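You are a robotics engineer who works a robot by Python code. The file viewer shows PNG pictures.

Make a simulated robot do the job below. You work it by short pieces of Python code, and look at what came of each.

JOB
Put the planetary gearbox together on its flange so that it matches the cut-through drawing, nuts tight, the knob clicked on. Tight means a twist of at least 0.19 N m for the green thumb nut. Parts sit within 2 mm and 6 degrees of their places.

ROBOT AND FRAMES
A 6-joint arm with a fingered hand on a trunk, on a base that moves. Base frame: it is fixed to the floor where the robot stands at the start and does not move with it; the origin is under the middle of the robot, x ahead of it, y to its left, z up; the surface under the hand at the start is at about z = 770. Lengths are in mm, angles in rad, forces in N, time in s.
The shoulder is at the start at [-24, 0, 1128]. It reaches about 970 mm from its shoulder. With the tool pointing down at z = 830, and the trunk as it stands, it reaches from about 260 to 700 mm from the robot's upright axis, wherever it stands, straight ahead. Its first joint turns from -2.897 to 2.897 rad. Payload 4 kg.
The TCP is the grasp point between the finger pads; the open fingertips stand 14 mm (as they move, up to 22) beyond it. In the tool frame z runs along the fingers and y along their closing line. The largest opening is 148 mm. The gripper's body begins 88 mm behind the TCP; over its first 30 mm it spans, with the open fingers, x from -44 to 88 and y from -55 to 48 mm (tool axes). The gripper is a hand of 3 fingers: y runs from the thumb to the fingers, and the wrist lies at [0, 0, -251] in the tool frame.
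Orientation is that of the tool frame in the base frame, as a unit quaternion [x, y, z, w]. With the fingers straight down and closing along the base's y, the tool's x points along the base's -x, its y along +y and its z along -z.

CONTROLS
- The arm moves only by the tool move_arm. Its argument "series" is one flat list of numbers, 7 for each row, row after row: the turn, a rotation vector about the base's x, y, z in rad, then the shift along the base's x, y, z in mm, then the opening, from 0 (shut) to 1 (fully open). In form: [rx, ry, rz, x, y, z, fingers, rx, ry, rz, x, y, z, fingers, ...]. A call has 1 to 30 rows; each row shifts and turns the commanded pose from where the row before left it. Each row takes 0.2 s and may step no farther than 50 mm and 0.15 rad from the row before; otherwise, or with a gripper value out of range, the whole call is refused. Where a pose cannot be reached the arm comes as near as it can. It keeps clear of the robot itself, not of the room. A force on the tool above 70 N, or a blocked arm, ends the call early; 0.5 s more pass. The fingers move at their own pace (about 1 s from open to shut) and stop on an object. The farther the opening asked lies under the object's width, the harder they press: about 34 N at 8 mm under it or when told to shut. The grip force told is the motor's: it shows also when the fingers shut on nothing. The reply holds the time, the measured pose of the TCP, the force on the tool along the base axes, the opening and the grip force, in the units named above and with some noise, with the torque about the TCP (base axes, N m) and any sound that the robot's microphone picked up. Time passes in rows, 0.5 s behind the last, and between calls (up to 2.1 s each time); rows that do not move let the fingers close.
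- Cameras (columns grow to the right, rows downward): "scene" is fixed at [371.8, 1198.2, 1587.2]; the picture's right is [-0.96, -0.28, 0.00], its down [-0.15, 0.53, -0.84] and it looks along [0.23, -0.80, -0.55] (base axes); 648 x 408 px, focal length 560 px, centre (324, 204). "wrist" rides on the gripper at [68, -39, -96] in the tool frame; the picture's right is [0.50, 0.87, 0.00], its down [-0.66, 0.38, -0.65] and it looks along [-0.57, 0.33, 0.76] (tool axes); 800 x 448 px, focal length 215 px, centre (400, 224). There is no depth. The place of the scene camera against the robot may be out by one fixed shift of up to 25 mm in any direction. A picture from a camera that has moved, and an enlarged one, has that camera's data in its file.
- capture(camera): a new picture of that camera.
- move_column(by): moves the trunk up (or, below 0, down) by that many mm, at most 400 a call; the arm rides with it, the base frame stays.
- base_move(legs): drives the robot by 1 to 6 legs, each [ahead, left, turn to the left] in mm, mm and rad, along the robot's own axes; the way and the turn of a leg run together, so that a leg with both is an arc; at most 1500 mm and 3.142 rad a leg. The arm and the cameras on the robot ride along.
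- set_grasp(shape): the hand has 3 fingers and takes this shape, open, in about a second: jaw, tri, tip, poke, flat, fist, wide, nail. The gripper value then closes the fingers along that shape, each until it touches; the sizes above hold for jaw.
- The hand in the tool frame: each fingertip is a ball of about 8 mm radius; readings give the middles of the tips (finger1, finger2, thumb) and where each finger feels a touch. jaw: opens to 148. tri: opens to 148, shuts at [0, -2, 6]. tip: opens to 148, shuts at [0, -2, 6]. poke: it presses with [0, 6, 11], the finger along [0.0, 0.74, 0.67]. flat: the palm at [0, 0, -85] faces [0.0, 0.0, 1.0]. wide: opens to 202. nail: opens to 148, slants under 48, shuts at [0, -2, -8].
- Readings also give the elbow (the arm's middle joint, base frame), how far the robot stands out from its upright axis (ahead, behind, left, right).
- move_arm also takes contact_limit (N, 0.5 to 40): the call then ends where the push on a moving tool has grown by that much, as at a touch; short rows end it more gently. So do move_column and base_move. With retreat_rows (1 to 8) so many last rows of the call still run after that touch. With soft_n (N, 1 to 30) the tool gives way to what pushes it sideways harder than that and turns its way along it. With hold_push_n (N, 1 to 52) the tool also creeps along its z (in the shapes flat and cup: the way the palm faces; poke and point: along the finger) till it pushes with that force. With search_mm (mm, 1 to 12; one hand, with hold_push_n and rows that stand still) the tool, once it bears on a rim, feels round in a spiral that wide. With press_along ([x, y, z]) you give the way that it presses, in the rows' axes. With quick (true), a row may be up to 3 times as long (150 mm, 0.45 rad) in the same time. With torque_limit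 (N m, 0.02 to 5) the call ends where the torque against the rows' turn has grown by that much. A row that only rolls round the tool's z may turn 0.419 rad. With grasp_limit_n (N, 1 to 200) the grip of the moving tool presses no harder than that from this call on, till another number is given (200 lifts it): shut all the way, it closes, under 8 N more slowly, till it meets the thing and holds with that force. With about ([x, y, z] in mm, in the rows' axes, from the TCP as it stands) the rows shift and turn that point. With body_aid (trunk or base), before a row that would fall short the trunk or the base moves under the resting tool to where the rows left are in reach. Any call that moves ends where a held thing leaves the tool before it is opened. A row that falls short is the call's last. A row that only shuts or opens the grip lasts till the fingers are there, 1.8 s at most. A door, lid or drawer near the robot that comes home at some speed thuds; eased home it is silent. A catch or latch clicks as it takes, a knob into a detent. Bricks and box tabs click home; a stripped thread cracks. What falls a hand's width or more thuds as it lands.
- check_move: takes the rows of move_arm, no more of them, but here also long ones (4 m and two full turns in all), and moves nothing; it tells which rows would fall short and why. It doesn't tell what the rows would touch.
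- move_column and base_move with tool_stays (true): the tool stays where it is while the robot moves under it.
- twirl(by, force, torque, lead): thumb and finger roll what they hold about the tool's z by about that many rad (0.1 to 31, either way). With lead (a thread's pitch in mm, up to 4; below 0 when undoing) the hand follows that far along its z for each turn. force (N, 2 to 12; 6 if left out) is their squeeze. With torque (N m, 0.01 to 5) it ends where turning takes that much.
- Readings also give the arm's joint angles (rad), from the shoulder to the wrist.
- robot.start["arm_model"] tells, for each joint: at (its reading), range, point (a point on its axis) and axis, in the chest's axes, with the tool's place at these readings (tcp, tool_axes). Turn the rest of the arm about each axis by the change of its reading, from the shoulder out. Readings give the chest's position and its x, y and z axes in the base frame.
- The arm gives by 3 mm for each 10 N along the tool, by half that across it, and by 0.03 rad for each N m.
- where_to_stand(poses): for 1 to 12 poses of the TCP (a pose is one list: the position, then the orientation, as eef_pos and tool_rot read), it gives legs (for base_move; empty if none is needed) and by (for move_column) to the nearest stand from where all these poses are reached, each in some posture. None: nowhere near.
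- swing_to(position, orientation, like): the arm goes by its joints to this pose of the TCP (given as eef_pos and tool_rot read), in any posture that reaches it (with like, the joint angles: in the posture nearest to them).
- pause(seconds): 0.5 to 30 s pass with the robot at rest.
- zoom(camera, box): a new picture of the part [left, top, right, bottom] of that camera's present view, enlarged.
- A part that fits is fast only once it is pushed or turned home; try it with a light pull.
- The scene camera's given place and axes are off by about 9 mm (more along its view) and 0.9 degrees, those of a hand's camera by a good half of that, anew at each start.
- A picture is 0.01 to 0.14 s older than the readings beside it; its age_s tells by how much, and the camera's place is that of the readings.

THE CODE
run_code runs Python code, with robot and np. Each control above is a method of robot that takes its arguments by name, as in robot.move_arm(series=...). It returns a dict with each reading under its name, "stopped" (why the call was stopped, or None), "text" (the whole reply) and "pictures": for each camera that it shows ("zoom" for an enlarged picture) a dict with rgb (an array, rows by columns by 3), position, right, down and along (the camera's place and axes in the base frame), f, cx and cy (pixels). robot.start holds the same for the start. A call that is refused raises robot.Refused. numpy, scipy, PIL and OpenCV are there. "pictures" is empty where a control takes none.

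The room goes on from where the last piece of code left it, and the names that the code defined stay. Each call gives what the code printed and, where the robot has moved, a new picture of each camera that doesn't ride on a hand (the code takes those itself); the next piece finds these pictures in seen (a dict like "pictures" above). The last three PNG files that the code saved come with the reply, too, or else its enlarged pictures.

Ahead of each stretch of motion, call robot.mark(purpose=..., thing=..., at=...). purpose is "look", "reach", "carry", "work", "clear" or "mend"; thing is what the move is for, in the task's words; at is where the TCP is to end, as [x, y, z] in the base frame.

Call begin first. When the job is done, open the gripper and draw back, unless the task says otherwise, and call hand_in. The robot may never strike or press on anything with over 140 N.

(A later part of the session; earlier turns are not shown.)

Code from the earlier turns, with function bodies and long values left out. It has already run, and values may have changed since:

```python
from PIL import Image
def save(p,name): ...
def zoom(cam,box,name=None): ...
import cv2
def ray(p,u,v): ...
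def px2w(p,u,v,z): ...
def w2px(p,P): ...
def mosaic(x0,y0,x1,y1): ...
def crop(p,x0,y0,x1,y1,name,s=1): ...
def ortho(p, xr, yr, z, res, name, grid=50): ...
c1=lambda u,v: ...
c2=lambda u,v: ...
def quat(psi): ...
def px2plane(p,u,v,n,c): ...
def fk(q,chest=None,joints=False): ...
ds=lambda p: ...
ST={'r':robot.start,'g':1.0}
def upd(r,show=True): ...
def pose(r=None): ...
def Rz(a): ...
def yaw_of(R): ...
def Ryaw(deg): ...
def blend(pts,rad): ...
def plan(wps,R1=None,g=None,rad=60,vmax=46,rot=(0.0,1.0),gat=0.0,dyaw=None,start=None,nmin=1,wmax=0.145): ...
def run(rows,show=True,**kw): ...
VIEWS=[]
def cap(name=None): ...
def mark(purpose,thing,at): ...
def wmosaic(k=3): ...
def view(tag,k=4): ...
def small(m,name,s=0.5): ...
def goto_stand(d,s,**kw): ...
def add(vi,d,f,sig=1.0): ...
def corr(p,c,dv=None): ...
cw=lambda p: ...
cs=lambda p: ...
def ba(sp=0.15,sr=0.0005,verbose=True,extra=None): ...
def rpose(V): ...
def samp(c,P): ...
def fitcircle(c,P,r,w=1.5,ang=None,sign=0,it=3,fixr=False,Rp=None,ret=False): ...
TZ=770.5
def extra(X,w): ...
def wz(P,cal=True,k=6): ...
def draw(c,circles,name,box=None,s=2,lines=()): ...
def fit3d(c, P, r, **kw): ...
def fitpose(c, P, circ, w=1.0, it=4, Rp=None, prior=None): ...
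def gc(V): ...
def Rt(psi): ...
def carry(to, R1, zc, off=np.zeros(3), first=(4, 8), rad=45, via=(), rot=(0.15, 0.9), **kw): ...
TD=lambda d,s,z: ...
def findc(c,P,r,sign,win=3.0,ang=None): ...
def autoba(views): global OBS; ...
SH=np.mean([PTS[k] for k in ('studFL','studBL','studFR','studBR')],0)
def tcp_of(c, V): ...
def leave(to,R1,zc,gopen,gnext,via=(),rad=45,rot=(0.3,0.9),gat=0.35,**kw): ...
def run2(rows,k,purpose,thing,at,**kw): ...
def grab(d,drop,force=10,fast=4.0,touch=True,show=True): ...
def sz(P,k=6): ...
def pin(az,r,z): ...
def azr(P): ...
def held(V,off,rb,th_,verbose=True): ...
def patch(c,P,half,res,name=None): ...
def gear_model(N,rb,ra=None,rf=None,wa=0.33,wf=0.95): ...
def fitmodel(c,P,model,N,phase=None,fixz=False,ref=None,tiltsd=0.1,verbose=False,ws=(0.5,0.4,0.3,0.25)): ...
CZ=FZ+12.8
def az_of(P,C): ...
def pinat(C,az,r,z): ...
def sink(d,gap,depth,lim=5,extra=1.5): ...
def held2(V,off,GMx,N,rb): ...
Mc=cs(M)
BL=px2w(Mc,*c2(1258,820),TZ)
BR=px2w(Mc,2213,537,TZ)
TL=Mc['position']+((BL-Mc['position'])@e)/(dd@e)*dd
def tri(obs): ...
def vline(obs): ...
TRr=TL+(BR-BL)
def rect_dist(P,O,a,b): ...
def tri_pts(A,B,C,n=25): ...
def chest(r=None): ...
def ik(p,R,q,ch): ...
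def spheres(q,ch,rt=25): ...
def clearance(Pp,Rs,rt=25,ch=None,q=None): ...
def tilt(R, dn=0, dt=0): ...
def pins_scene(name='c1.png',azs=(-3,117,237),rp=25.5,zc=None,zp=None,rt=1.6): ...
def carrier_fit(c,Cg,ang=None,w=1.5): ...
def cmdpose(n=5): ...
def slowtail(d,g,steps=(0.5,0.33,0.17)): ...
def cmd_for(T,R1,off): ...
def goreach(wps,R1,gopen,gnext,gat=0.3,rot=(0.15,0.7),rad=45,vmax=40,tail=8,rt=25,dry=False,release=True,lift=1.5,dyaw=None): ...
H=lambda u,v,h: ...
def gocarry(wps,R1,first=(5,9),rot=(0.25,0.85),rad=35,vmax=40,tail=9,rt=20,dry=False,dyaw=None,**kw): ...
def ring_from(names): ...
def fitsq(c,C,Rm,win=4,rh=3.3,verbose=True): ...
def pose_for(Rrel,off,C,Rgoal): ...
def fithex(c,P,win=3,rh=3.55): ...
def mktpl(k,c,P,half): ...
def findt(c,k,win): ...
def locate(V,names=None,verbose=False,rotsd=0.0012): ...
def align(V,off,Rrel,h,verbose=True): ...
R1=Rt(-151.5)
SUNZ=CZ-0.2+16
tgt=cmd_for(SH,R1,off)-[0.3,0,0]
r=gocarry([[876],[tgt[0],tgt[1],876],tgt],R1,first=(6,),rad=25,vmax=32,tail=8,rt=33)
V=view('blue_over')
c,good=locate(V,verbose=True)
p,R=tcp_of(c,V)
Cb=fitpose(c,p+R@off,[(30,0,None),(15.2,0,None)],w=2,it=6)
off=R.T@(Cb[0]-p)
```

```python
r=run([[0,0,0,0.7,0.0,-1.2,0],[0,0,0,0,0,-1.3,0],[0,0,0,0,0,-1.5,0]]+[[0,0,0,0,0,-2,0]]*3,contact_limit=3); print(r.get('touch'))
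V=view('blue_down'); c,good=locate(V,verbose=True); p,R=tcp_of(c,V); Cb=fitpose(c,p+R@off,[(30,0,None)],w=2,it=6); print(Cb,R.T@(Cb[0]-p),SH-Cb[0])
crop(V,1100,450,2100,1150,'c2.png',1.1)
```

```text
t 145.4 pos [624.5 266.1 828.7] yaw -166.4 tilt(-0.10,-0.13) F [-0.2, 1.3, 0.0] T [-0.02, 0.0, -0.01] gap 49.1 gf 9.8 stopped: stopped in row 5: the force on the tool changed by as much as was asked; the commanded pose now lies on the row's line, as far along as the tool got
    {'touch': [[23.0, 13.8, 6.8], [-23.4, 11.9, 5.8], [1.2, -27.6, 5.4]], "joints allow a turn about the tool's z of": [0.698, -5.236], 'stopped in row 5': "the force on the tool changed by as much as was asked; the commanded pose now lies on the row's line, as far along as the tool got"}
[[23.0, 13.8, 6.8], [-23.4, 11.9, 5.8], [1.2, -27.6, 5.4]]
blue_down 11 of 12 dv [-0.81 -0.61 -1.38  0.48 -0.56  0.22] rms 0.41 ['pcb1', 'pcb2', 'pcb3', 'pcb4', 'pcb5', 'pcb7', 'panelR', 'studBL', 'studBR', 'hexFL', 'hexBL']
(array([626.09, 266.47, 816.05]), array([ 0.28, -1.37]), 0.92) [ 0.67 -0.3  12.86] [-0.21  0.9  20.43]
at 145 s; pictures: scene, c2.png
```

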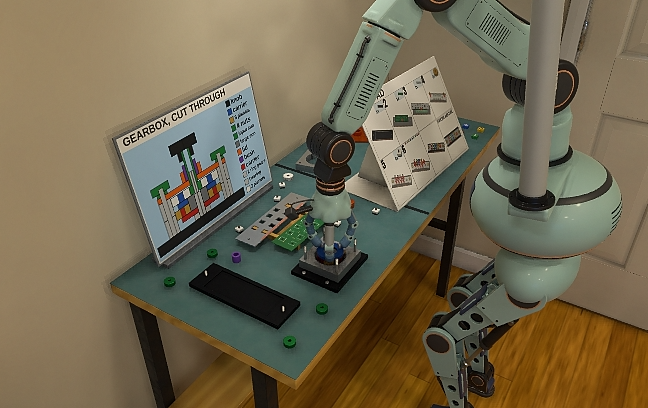

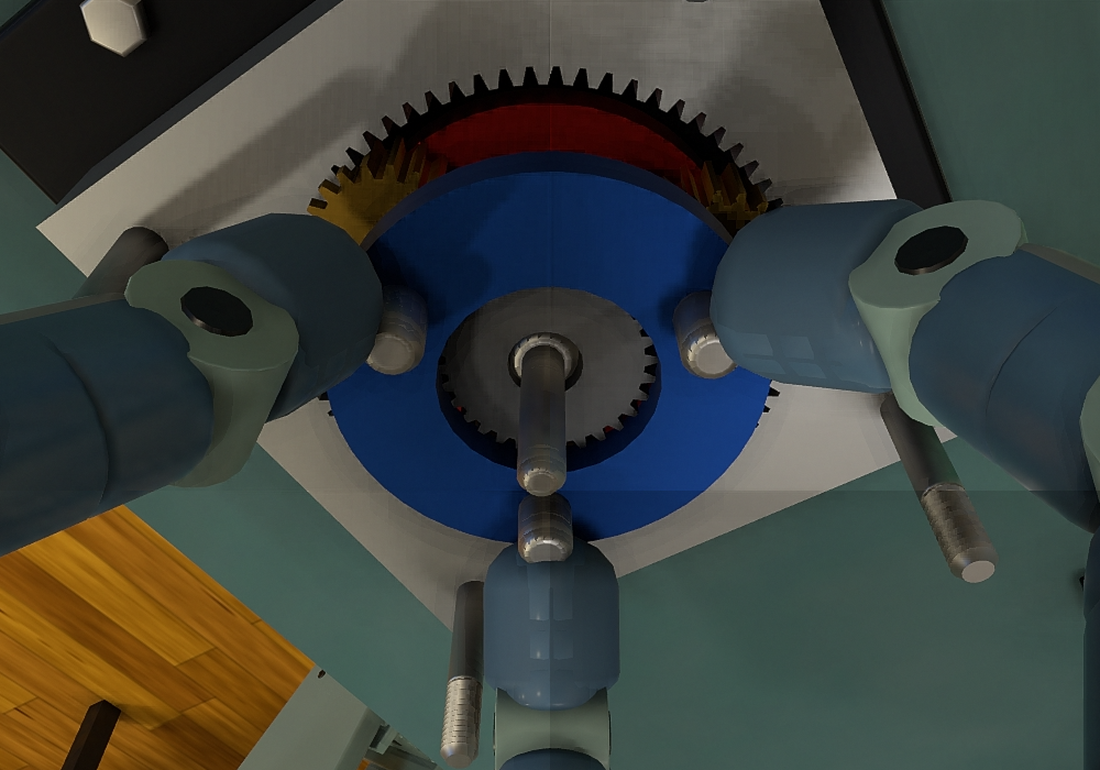

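```python
r=run([[-0.02,-0.004,0,-0.1,0.75,0.1,0],[0,0,0,0,0,-1.2,0],[0,0,0,0,0,-1.5,0],[0,0,0,0,0,-1.5,0],[0,0,0,0,0,-1.5,0]],contact_limit=5,about=[0,0,-18.0]); print(r.get('touch'))
V=view('blue_down2'); c,good=locate(V,verbose=True); p,R=tcp_of(c,V); Cb=fitpose(c,p+R@off,[(30,0,None)],w=2,it=6); print(Cb,R.T@(Cb[0]-p),SH-Cb[0])
crop(V,1100,450,2100,1150,'c2.png',1.1)
```

```text
t 146.8 pos [625.7 266.5 822.9] yaw -166.9 tilt(0.14,-1.25) F [0.3, 0.1, 1.1] T [-0.03, -0.01, 0.02] gap 48.2 gf 10.5 stopped: None
    {'touch': [[23.5, 14.6, 11.6], [-25.6, 12.2, 12.1], [0.4, -27.8, 4.9]], "joints allow a turn about the tool's z of": [0.698, -5.236]}
[[23.5, 14.6, 11.6], [-25.6, 12.2, 12.1], [0.4, -27.8, 4.9]]
blue_down2 11 of 12 dv [ 0.37 -0.72  0.3   1.78  0.39 -0.62] rms 0.45 ['pcb1', 'pcb2', 'pcb3', 'pcb4', 'pcb5', 'pcb7', 'panelR', 'studBL', 'studBR', 'hexFL', 'hexBL']
(array([626.68, 267.21, 811.46]), array([-0.04, -0.8 ]), 0.91) [ 0.78 -0.75 12.46] [-0.81  0.16 25.03]
at 147 s; pictures: scene, c2.png
```

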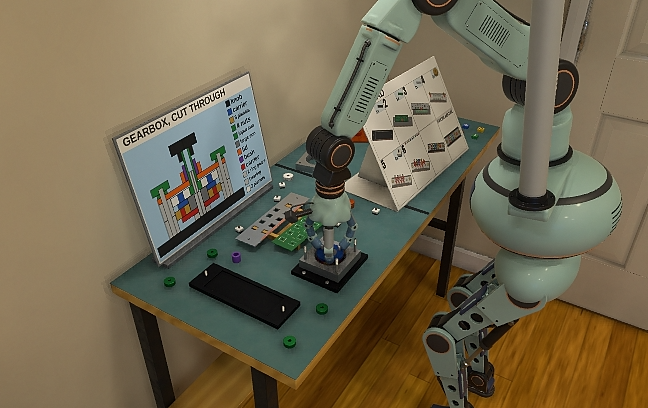

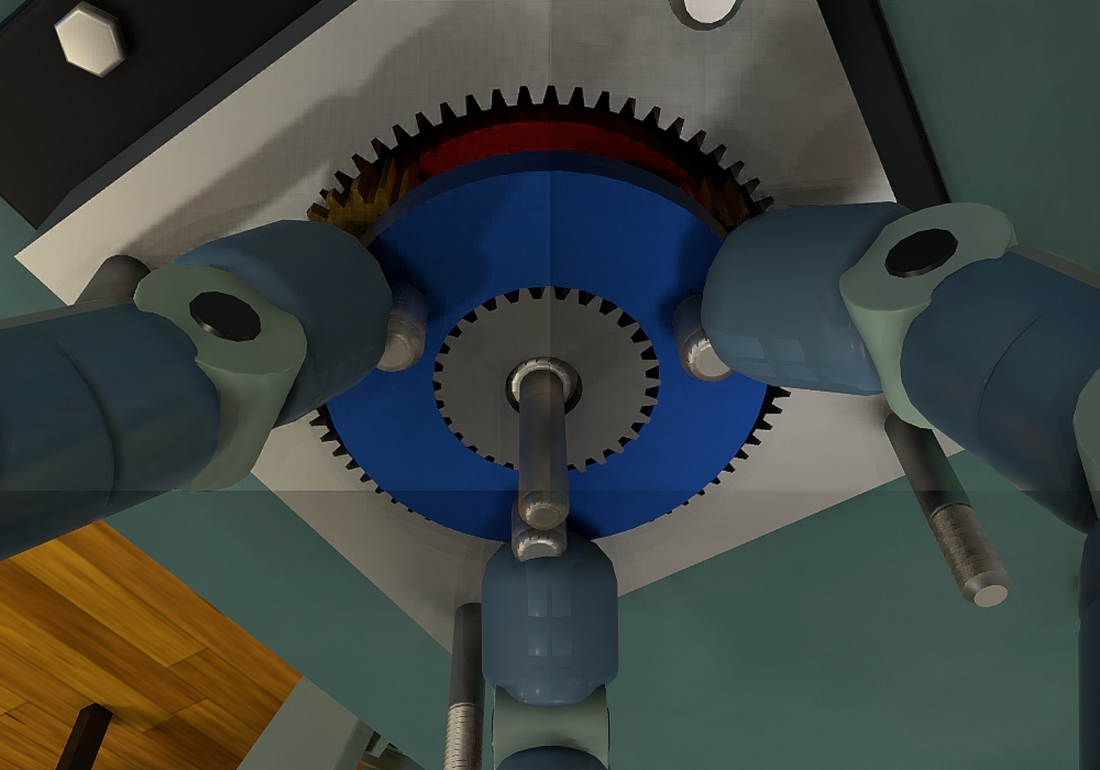

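```python
Vh=[v for v in VIEWS if v['tag']=='ring1_high'][0]; ch_=locate(Vh)[0]; Hh=lambda u,v,h:px2w(ch_,2*u,2*v,TZ+h)
W1=findc(ch_,Hh(946,498,10),4.2,1)[0]; print('white1',ds(W1),'switch',ds(Hh(1005,460,18)),'oknob',ds(Hh(864,469,16)))
tgt=np.array([W1[0]-0.8,W1[1]-0.6,806])
for psi in (-110,):
    al=goreach([[878],TD(255,240,872),[tgt[0],tgt[1],850],tgt],Rt(psi),58,36,gat=0.25,rot=(0.2,0.75),rt=26,dry=True)
print(clearance([tgt-[0,0,22]],[Rt(-110)],rt=26), clearance([tgt-[0,0,22]],[tilt(Rt(-110),1,1)],rt=26))
```

```text
white1 (240.6, 189.9) switch (239.2, 235.0) oknob (178.0, 189.4)
{'card': (16.9, 'wrist', 13), 'gusset': (77.0, 'finger', 13), 'wall': (185.5, 'finger', 9), 'board': (134.4, 'finger', 13)} ikerr 0.0 q min [-0.96  0.58  0.    1.82 -0.25  0.4   0.83] max [-0.39  0.74  0.    1.95 -0.11  0.61  2.24]
16 [(99.4, 420.7, 825), (99.5, 420.7, 837), (103.9, 415.5, 861), (124.8, 391.2, 877), (149.0, 363.1, 876), (173.2, 335.0, 875), (197.4, 306.9, 874), (221.6, 278.8, 873), (243.0, 248.7, 871), (247.4, 214.2, 861), (241.1, 193.0, 839), (240.0, 189.2, 821), (240.0, 189.2, 814)]
{'card': (12.5, 'wrist', 0), 'gusset': (76.6, 'finger', 0), 'wall': (192.9, 'finger', 0), 'board': (130.5, 'finger', 0)} ikerr 0.0 q min [-0.38  0.74  0.    1.93 -0.14  0.36  0.85] max [-0.38  0.74  0.    1.93 -0.14  0.36  0.85]
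{'card': (18.9, 'wrist', 0), 'gusset': (77.4, 'finger', 0), 'wall': (191.7, 'wrist', 0), 'board': (129.7, 'finger', 0)} ikerr 0.0 q min [-0.39  0.74  0.    1.91 -0.15  0.4   0.87] max [-0.39  0.74  0.    1.91 -0.15  0.4   0.87]
[[-0.38  0.74  0.    1.93 -0.14  0.36  0.85]] [[-0.39  0.74  0.    1.91 -0.15  0.4   0.87]]
at 147 s; pictures: scene
```

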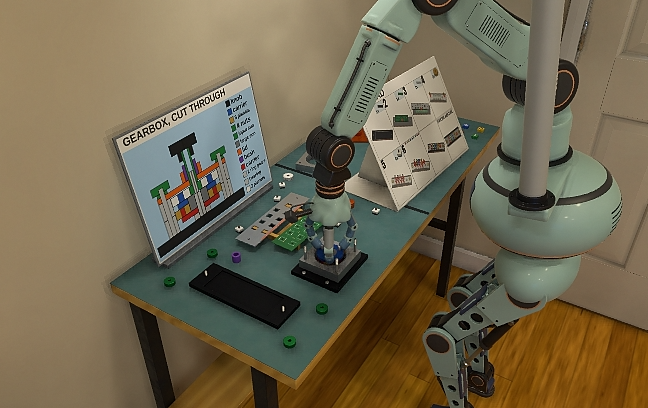

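```python
nrm=np.cross(ray(ch_,2*643,2*422),ray(ch_,2*759,2*812)); dd=ray(Mc,1513,256); t=((ch_['position']-Mc['position'])@nrm)/(dd@nrm); X=Mc['position']+t*dd; print(ds(X),X[2],ds(TL),TL[2])
if np.linalg.norm(X-TL)<8:
    mark('reach','white planet',[W1[0],W1[1],785])
    tgt=np.array([W1[0]-0.8,W1[1]-0.6,806])
    r=goreach([[880],TD(258,240,872),[tgt[0]+2,tgt[1]+2,850],tgt],tilt(Rt(-110),1,1),58,36,gat=0.25,rot=(0.2,0.75),rt=26,vmax=36)
    V=view('white1_pre'); small(V,'c2.png'); c=cw(V)
    WM=gear_model(27,4.2); f=findc(c,W1,4.2,1,win=4); m=fitmodel(c,f[0],WM,27,verbose=True); print(f,m,m[0]-gc(V))
    q=sz(SH-[0,0,30]); draw(q,[(SH,2)],'c1.png',box=(130,40,530,400),s=3)
```

```text
(202.7, 148.7) 1041.739402827869 (211.8, 131.9) 1033.3861801822136
at 147 s; pictures: none, as the robot has not moved
```

```python
def drawl(c,segs,name,box,s):
    x0,y0,x1,y1=box; im=cv2.resize(c['rgb'][y0:y1,x0:x1],None,fx=s,fy=s,interpolation=cv2.INTER_CUBIC); im=(255*(im/255.)**0.7).astype(np.uint8)
    for A,B in segs:
        for u in np.linspace(0,1,41):
            P_=A+(B-A)*u
            if (P_-c['position'])@c['along']>20:
                uv=(w2px(c,P_)-[x0,y0])*s; cv2.circle(im,(int(uv[0]),int(uv[1])),2,(255,0,255),-1)
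    Image.fromarray(im).save(name)
drawl(ch_,[(BL,TL),(BL,BR)],'c1.png',(1100,780,1700,1700),1.2)
drawl(cw(VIEWS[0]),[(BL,TL),(BL,BR),(TL,TRr),(BR,TRr)],'c2.png',(0,0,2000,1700),0.65)
drawl(cw(VIEWS[2]),[(BL,TL),(BL,BR),(TL,TRr)],'c3.png',(1050,1100,1500,1792),1.5)
```

```text
at 147 s; pictures: c1.png, c2.png, c3.png
```

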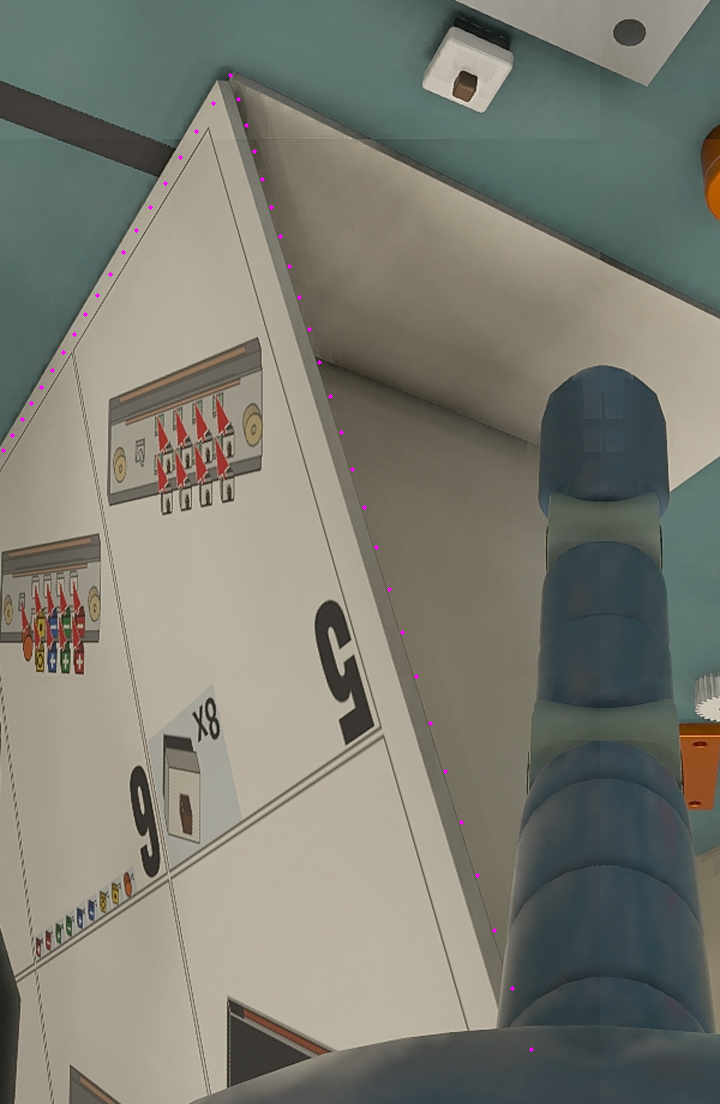

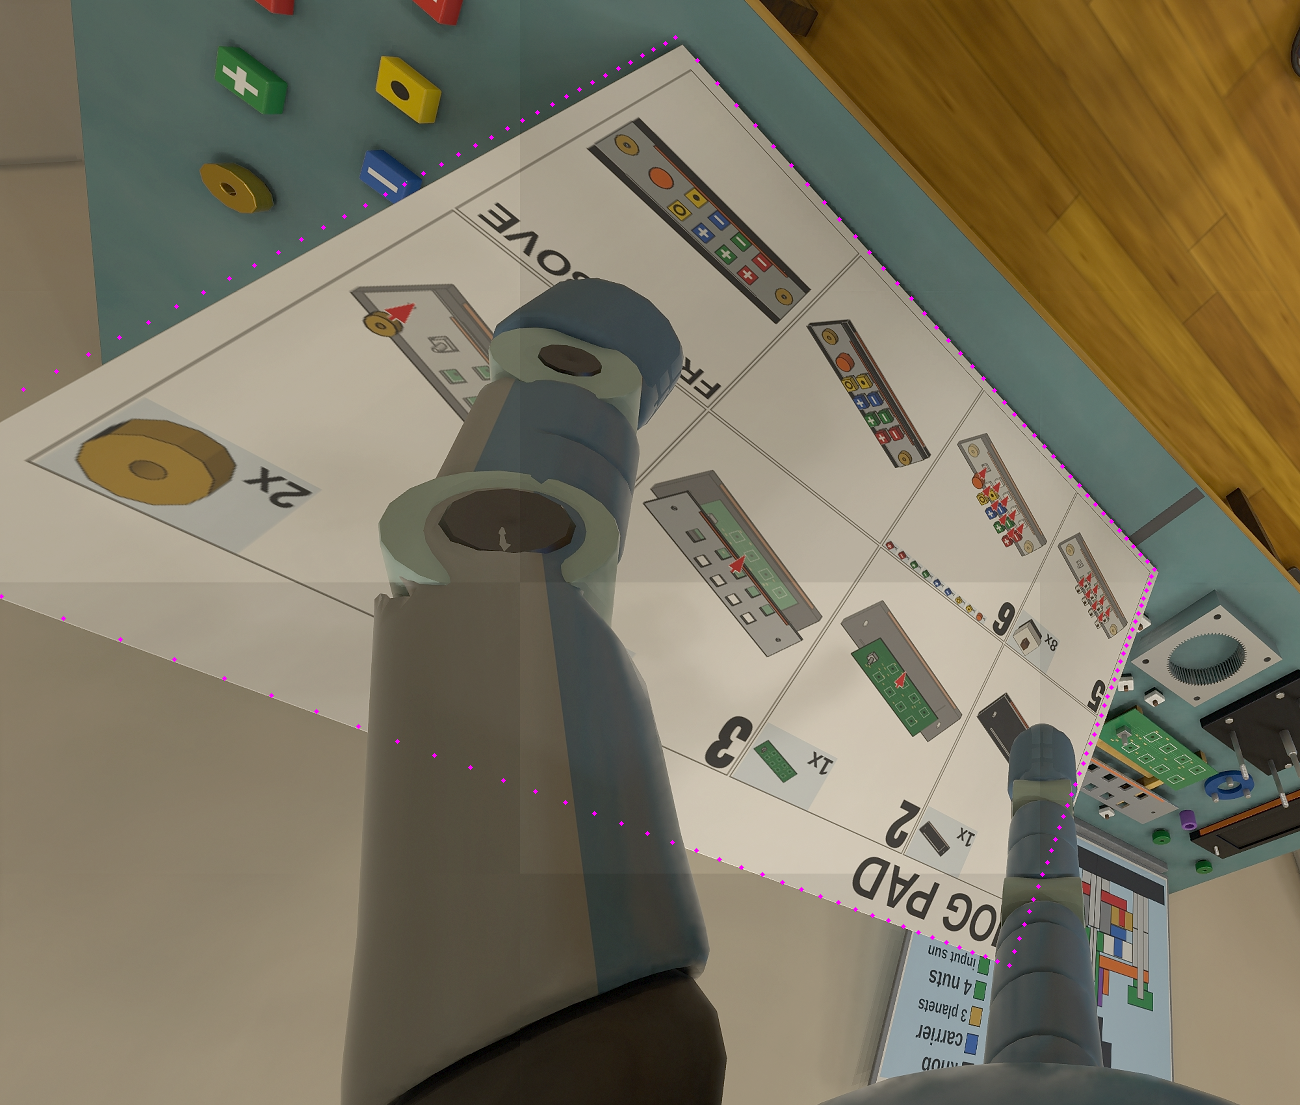

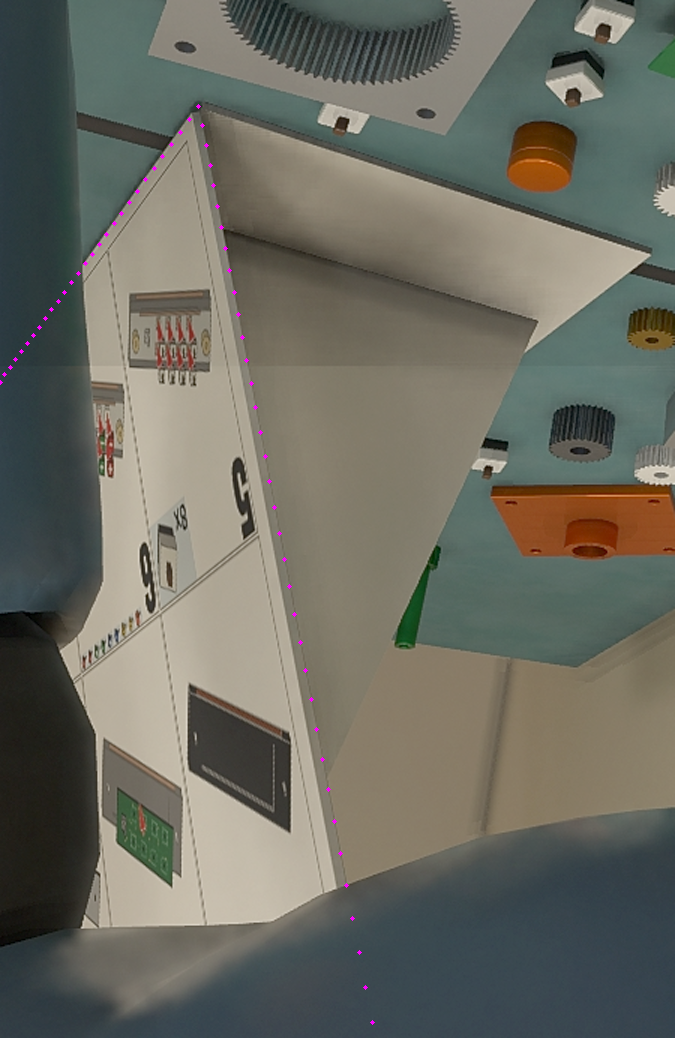

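```python
mark('reach','white planet',[W1[0],W1[1],785])
tgt=np.array([W1[0]-0.8,W1[1]-0.6,806])
r=goreach([[880],TD(258,240,872),[tgt[0]+2,tgt[1]+2,850],tgt],tilt(Rt(-110),1,1),58,36,gat=0.25,rot=(0.2,0.75),rt=26,vmax=36)
V=view('white1_pre'); small(V,'c2.png'); c=cw(V)
WM=gear_model(27,4.2); f=findc(c,W1,4.2,1,win=4); m=fitmodel(c,f[0],WM,27,verbose=True); print(f,m,m[0]-gc(V))
q=sz(SH-[0,0,30]); draw(q,[(SH,2)],'c1.png',box=(130,40,530,400),s=3)
```

```text
{'card': (23.0, 'wrist', 14), 'gusset': (77.7, 'finger', 14), 'wall': (182.2, 'wrist', 9), 'board': (133.6, 'finger', 14)} ikerr 0.0 q min [-0.96  0.59  0.    1.82 -0.25  0.43  0.85] max [-0.39  0.74  0.    1.93 -0.12  0.62  2.24]
t 151.3 pos [700.8   5.7 807.3] yaw -125.1 tilt(-1.42,-0.74) F [0.3, 0.3, 0.0] T [0.02, 0.0, -0.01] gap 35.2 gf 0.0 stopped: None
    {"joints allow a turn about the tool's z of": [2.094, -3.84]}
n 59 by type [0.006, 0.077, -0.004, 0.045, -0.044, -0.01, 0.042, -0.07] -0.088
(array([704.09,   9.55, 780.5 ]), 4.23, 0.47, 0.008) (array([703.86,  10.4 , 781.89]), array([3.74, 1.9 ]), np.float64(12.308517607791039), 59, 0.092) [  1.69   3.22 -27.26]
at 151 s; pictures: scene, c2.png, c1.png
```

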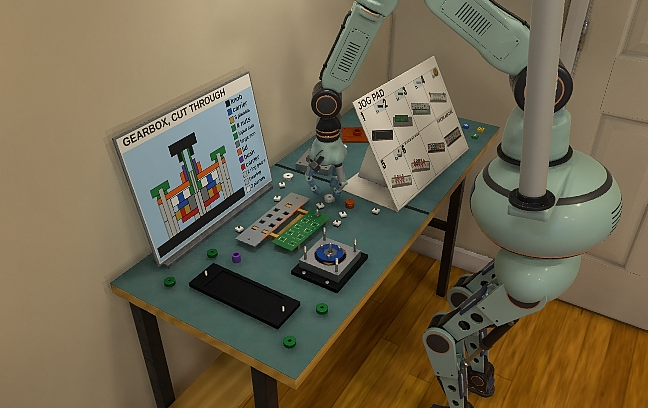

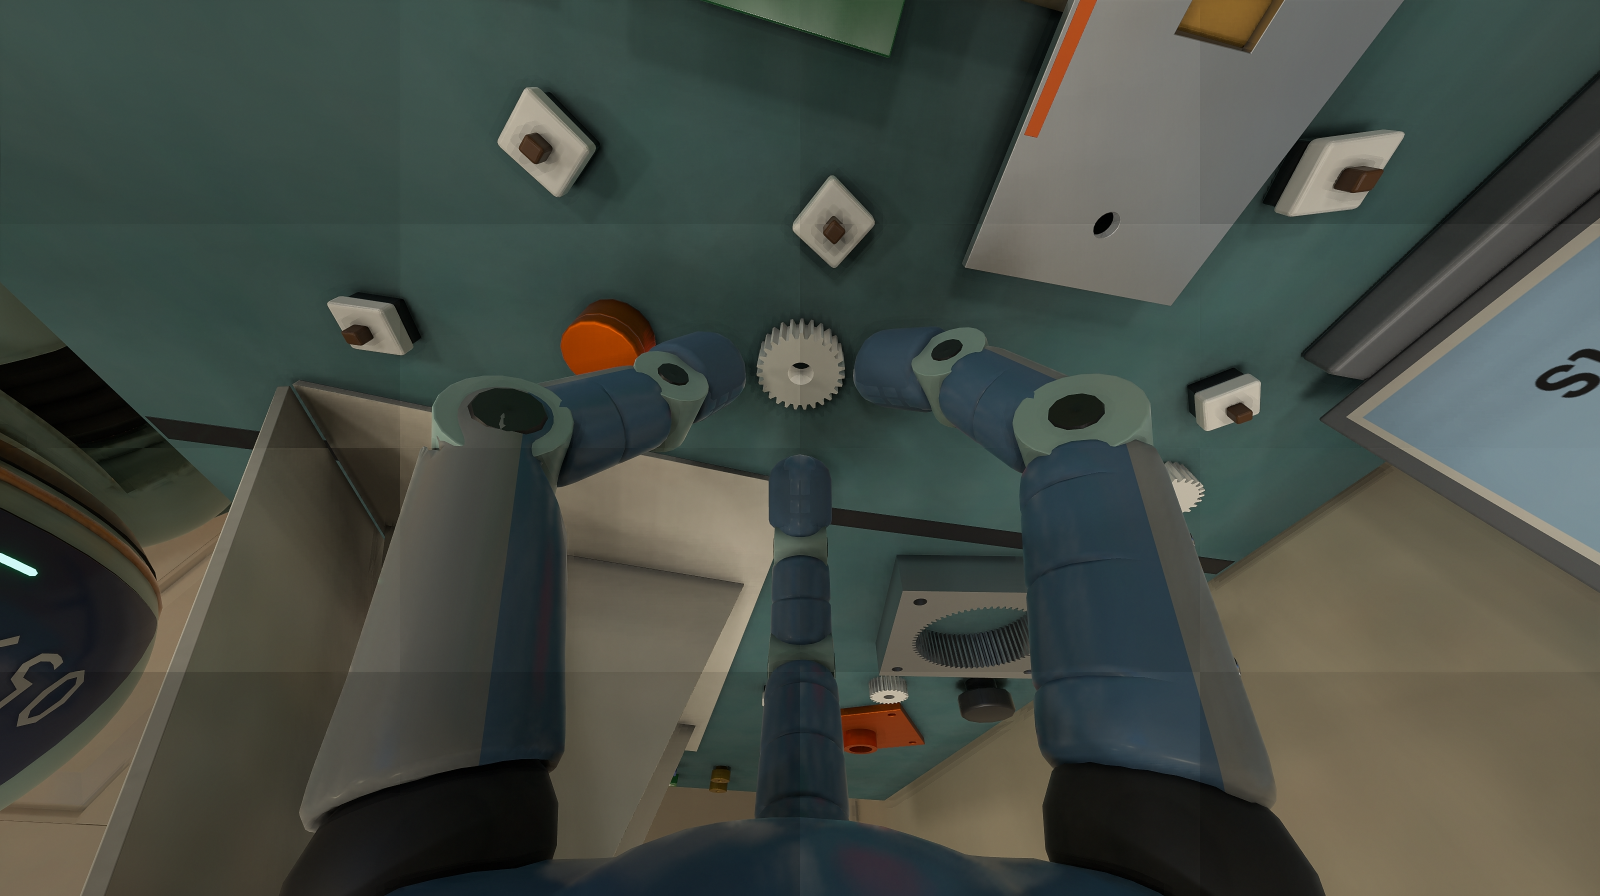

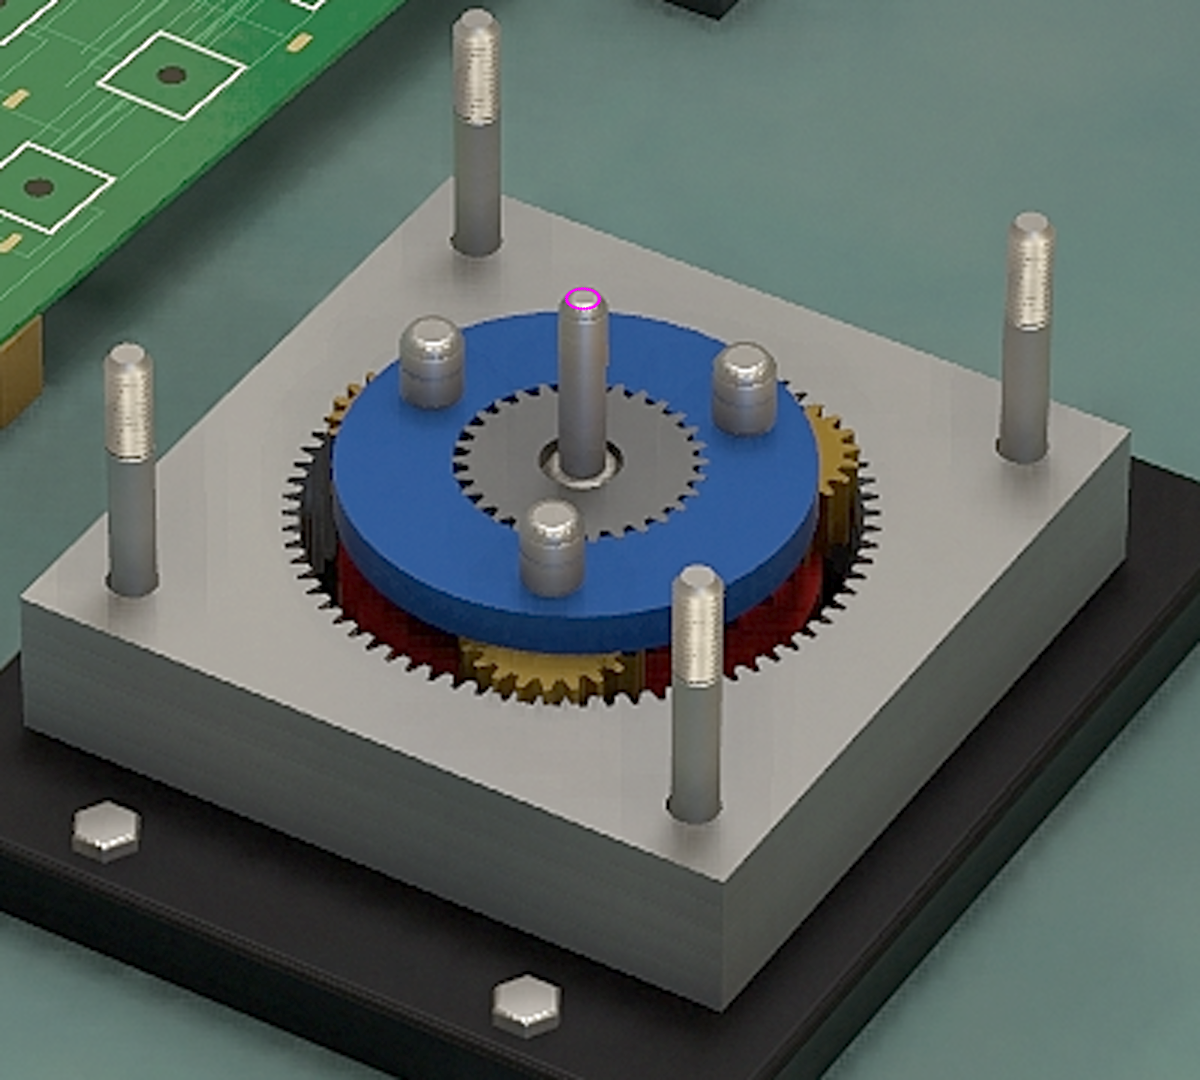

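```python
def findgear(c,P,model,N,win=3.0):
    Mp,Mn=model; res=0.1; n=int((N/2+2+win)/res); ax=np.arange(-n,n+1)*res; X,Y=np.meshgrid(ax,ax)
    I=cv2.GaussianBlur(np.log(samp(c,np.array(P)+np.stack([X,Y,0*X],-1)).mean(2)+15),(0,0),1.3); gy,gx=np.gradient(I); m=int(win/res); best=(-1,)
    for ph in np.linspace(0,2*np.pi/N,14,endpoint=False):
        Q=Mp@Rz(ph).T; Nn=Mn@Rz(ph).T; sc=0
        for q_,n_ in zip(Q,Nn):
            ox,oy=int(round(q_[0]/res)),int(round(q_[1]/res)); sl=(slice(n+oy-m,n+oy+m+1),slice(n+ox-m,n+ox+m+1))
            sc=sc+np.minimum(np.abs(gx[sl]*n_[0]+gy[sl]*n_[1]),0.04)
        if sc.max()>best[0]: j=np.unravel_index(sc.argmax(),sc.shape); best=(sc.max(),np.array(P)+np.array([(j[1]-m)*res,(j[0]-m)*res,0]),ph)
    return best[1],best[2]
def gearpose(c,P,model,N,win=3.0,**kw):
    P1,ph=findgear(c,P,model,N,win); return fitmodel(c,P1,model,N,phase=ph,**kw)
m=gearpose(c,W1,WM,27,verbose=True); print(m,m[0]-gc(V))
draw(c,[(m[0],4.2),(m[0],14.3)],'c2.png',box=(1480,620,1730,850),s=3)
```

```text
n 197 by type [-0.106, 0.031, 0.031, 0.01, 0.067, 0.026, 0.009, 0.011] 0.048
(array([701.75,   6.54, 781.38]), array([-0.03,  0.29]), np.float64(3.5859515836225584), 197, 0.031) [ -0.41  -0.64 -27.76]
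at 151 s; pictures: c2.png
```

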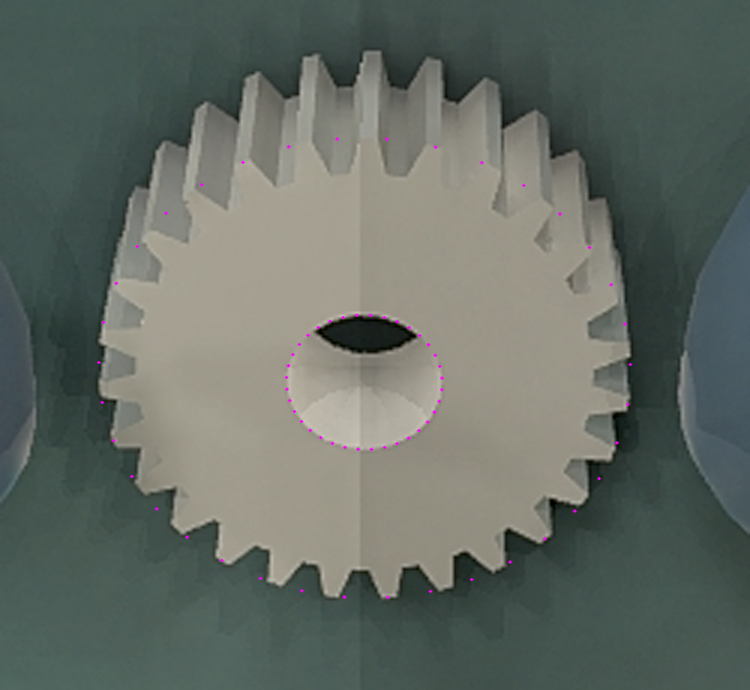

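```python
d=m[0]-gc(V)
r=grab(d,-d[2]-4.7)
V=view('white1_grip'); c=cw(V); p,R=rpose(V); m=gearpose(c,m[0],WM,27); off=R.T@(m[0]-p); print(m,off); crop(V,1200,500,2000,1150,'c2.png',1.0)
BZ=811.1; BPZ=BZ+9.2
Cq=fitcircle(q,[SH[0],SH[1],BZ],30,w=1.2,fixr=True); print(Cq,Cq[0]-SH)
for hz in (9.0,9.5):
    pz=[px2w(q,130+u/3,40+v/3,BZ+hz) for u,v in ((552,513),(432,328.5),(744,354.5))]; cen=np.mean(pz,0); print(hz,cen-SH,[round(az_of(x,cen),2) for x in pz],[np.hypot(*(x-cen)[:2]).round(2) for x in pz])
```

```text
t 153.5 pos [701.1   5.5 785.7] yaw -125.1 tilt(-1.42,-0.74) F [0.4, -0.2, 0.5] T [0.02, -0.02, -0.01] gap 35.3 gf 0.1 stopped: stopped in row 8: the force on the tool changed by as much as was asked; the commanded pose now lies on the row's line, as far along as the tool got
    {'touch': [[21.3, 10.7, 14.8], None, None], "joints allow a turn about the tool's z of": [2.094, -3.84], 'stopped in row 8': "the force on the tool changed by as much as was asked; the commanded pose now lies on the row's line, as far along as the tool got"}
t 154.6 pos [701.1   5.5 785.6] yaw -125.1 tilt(-1.42,-0.74) F [-0.1, -0.3, 0.2] T [0.01, 0.01, 0.0] gap 22.2 gf 9.7 stopped: None
    {'mean force': [0.24, -0.02, 0.43], 'touch': [[11.8, 7.7, 4.5], [-11.5, 5.6, 5.2], [-0.3, -12.1, 4.7]], "joints allow a turn about the tool's z of": [2.094, -3.84]}
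[[11.8, 7.7, 4.5], [-11.5, 5.6, 5.2], [-0.3, -12.1, 4.7]] [[16.1, 8.7, 4.8], [-14.9, 8.8, 5.9], [0.1, -18.3, 4.5]]
(array([702.35,   7.43, 781.13]), array([0.42, 1.05]), np.float64(2.5314309809098745), 122, 0.03) [1.24 0.32 5.27]
(array([626.68, 267.32, 811.1 ]), 30.0, 0.68) [  0.8   -0.05 -25.39]
9.0 [  1.12  -1.08 -16.39] [113.62, -6.42, 233.83] [np.float64(22.57), np.float64(22.46), np.float64(22.5)]
9.5 [  0.95  -0.47 -15.89] [113.62, -6.42, 233.83] [np.float64(22.55), np.float64(22.45), np.float64(22.49)]
at 155 s; pictures: scene, c2.png
```

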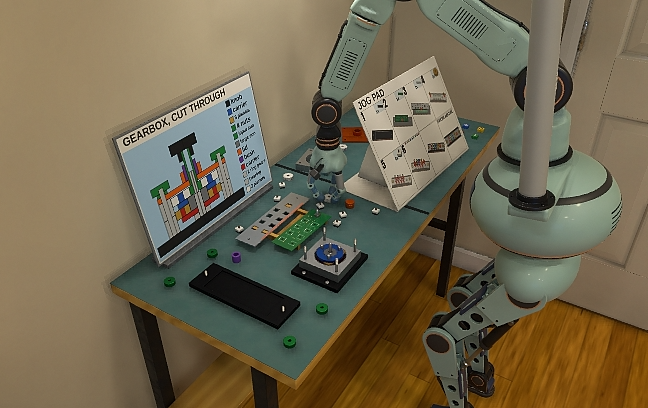

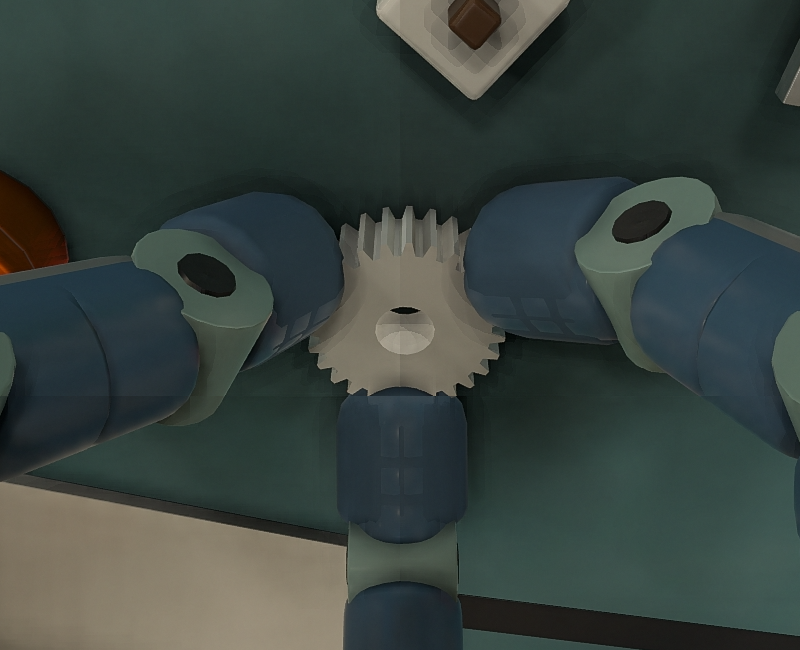

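```python
BPZ=BZ+9.6; BCn=np.array([SH[0]+0.85,SH[1]-0.2,BZ]); BAZ=-6.3
T1=pinat(BCn,240+BAZ,22.6,BPZ); R1=Rt(-142.3); tgt=cmd_for(T1,R1,off)+[0.2,0.5,0]; tgt[2]=BPZ+2.5+10+off[2]
mark('carry','white planet',[tgt[0],tgt[1],826])
p_=pose()[0]
r=gocarry([[p_[0]+3,p_[1]+6,850],TD(235,260,876),[tgt[0],tgt[1],880],tgt],R1,rot=(0.25,0.8),tail=8); print(r.get('touch'))
def held3(V,off,model,N,verbose=False):
    c,good=locate(V,verbose=verbose); p,R=tcp_of(c,V); m=gearpose(c,p+R@off,model,N,win=2.5)
    n=np.array([np.sin(np.radians(m[1][0])),np.sin(np.radians(m[1][1])),1]); n/=np.linalg.norm(n)
    print('marks',len(good),'tcp',p,'top',m[0],'tilt',m[1],'fit',m[3:],'off',R.T@(m[0]-p)); return c,m[0],n,R.T@(m[0]-p)
V=view('white1_over'); c,top,n,off=held3(V,off,WM,27,True); print('bottom',top-10*n,T1-(top-10*n),'cmd',tgt)
Cf=carrier_fit(c,BCn,np.r_[np.arange(-60,75,1.5),np.arange(125,170,1.5)])
draw(c,[(pinat(BCn,a+BAZ,22.5,BPZ),2.8) for a in (0,120,240)]+[(SH,2),(BCn,30),(pinat(BCn,240+BAZ,22.5,BZ),4)],'c2.png',box=(1300,420,1950,1050),s=2)
```

```text
{'card': (20.8, 'wrist', 0), 'gusset': (76.8, 'finger', 0), 'wall': (190.6, 'wrist', 2), 'board': (132.6, 'finger', 0)} ikerr 0.0 q min [-0.96  0.56  0.    1.87 -0.23  0.43  0.85] max [-0.39  0.71  0.    1.94 -0.12  0.61  2.05]
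t 158.1 pos [606.8 250.9 838.3] yaw -157.2 tilt(0.11,0.02) F [0.5, 0.3, -0.4] T [-0.01, 0.01, -0.02] gap 21.9 gf 10.0 stopped: None
    {'touch': [[12.6, 7.4, 5.1], [-11.7, 6.0, 5.5], [-0.2, -11.9, 5.3]], "joints allow a turn about the tool's z of": [0.873, -5.061]}
[[12.6, 7.4, 5.1], [-11.7, 6.0, 5.5], [-0.2, -11.9, 5.3]]
white1_over 10 of 11 dv [-1.12 -1.36  0.73 -0.78  0.23  0.53] rms 0.49 ['pcb1', 'pcb2', 'pcb3', 'pcb4', 'pcb5', 'pcb7', 'panelR', 'studFL', 'studBL', 'hexFL']
marks 10 tcp [607.29 252.11 838.77] top [608.75 252.42 833.62] tilt [-1.35  0.02] fit (149, 0.033) off [1.44 0.28 5.16]
bottom [608.98 252.41 823.62] [ 0.07  0.67 -2.92] cmd [608.55 252.26 838.47]
carrier (array([626.69, 267.2 , 810.79]), array([0.2 , 0.32]), 0.94)
at 158 s; pictures: scene, c2.png
```

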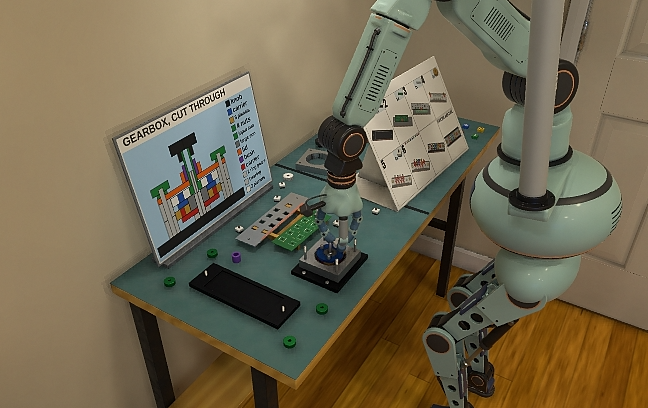

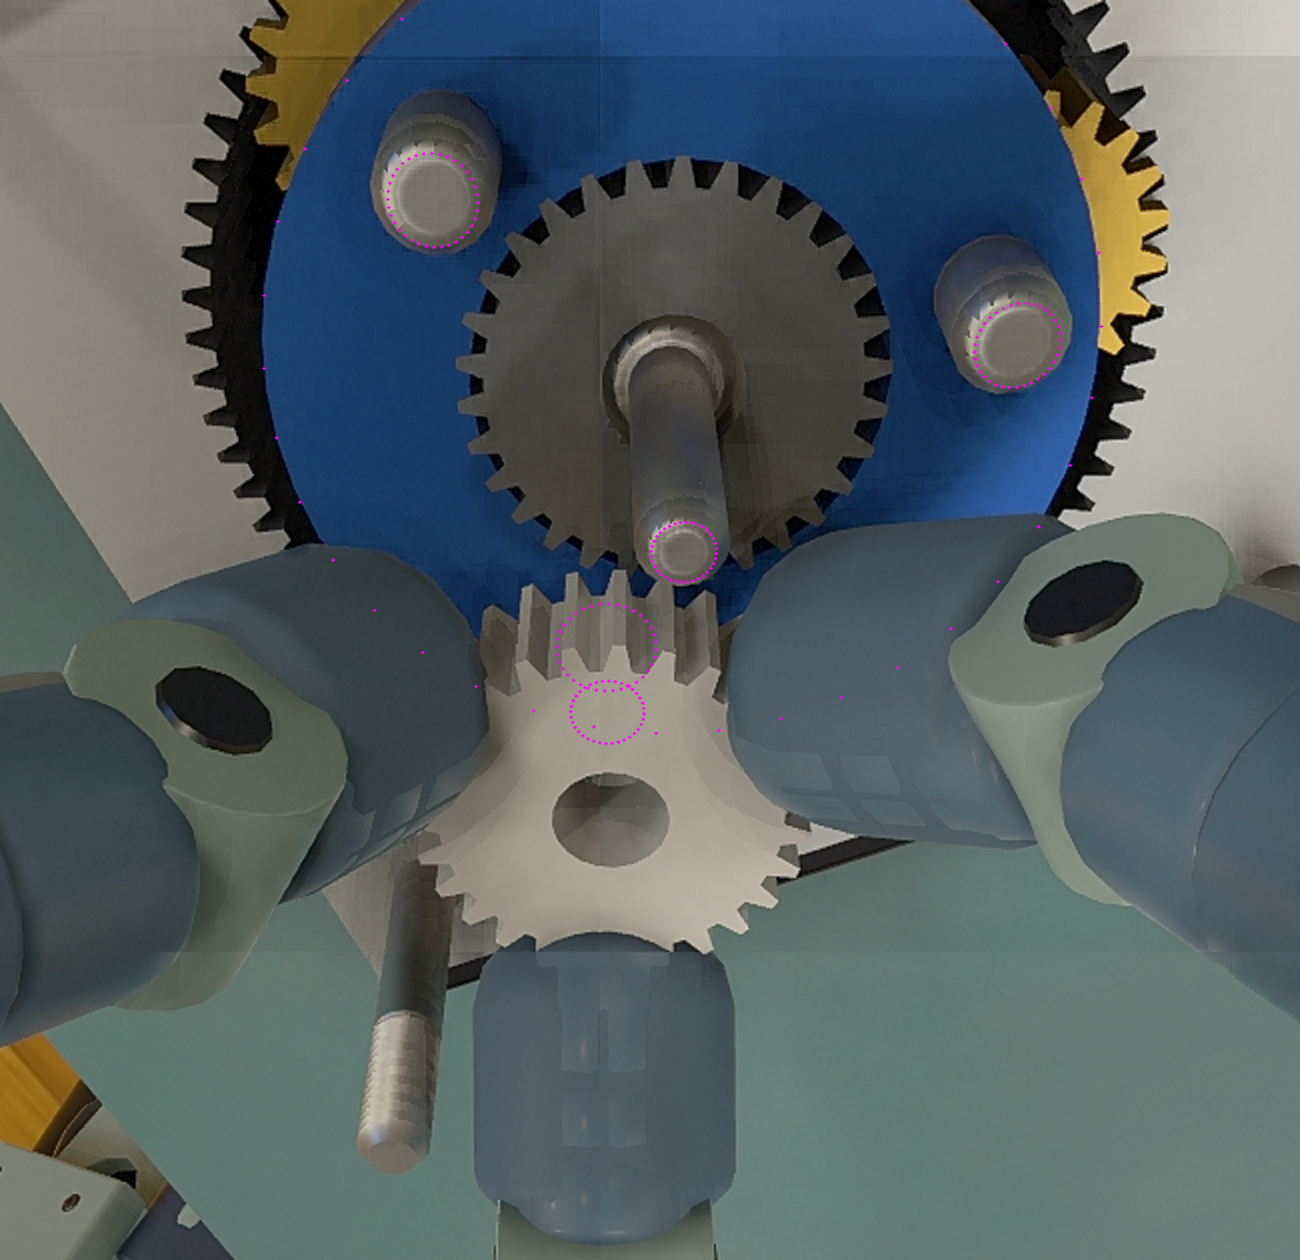

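```python
def seat(d,gap,depth,lim=2.5):
    g=ST['g']; a=max(gap-1.0,0.2); n=int(np.ceil((depth+gap-a-2.5)/2.2)); st=(depth+gap-a-2.5)/n
    return run([[0,0,0,d[0],d[1],-a,g],[0,0,0,0,0,-1,g],[0,0,0,0,0,-1.5,g]]+[[0,0,0,0,0,-st,g]]*n,contact_limit=lim)
r=seat([0.1,0.55],2.9,9.2); print(r.get('touch'))
V=view('white1_down'); c,top,n,off=held3(V,off,WM,27); print('bottom',top-10*n,T1-(top-10*n),'cmd',cmdpose(3)); crop(V,1300,420,1950,1050,'c2.png',1.3)
```

```text
t 159.9 pos [607.8 252.2 827. ] yaw -157.2 tilt(0.11,0.02) F [-0.9, -0.9, 0.2] T [-0.02, 0.0, 0.04] gap 20.7 gf 10.3 stopped: None
    {'touch': [[10.2, 6.7, 5.1], [-11.0, 5.7, 5.0], [0.0, -13.0, 4.9]], "joints allow a turn about the tool's z of": [0.873, -5.061]}
[[10.2, 6.7, 5.1], [-11.0, 5.7, 5.0], [0.0, -13.0, 4.9]]
marks 10 tcp [608.8  253.28 827.  ] top [609.42 253.37 822.11] tilt [-0.62  0.65] fit (116, 0.037) off [0.59 0.16 4.9 ]
bottom [609.53 253.25 812.11] [-0.48 -0.17  8.59] cmd [608.36 253.1  826.77]
at 160 s; pictures: scene, c2.png
```

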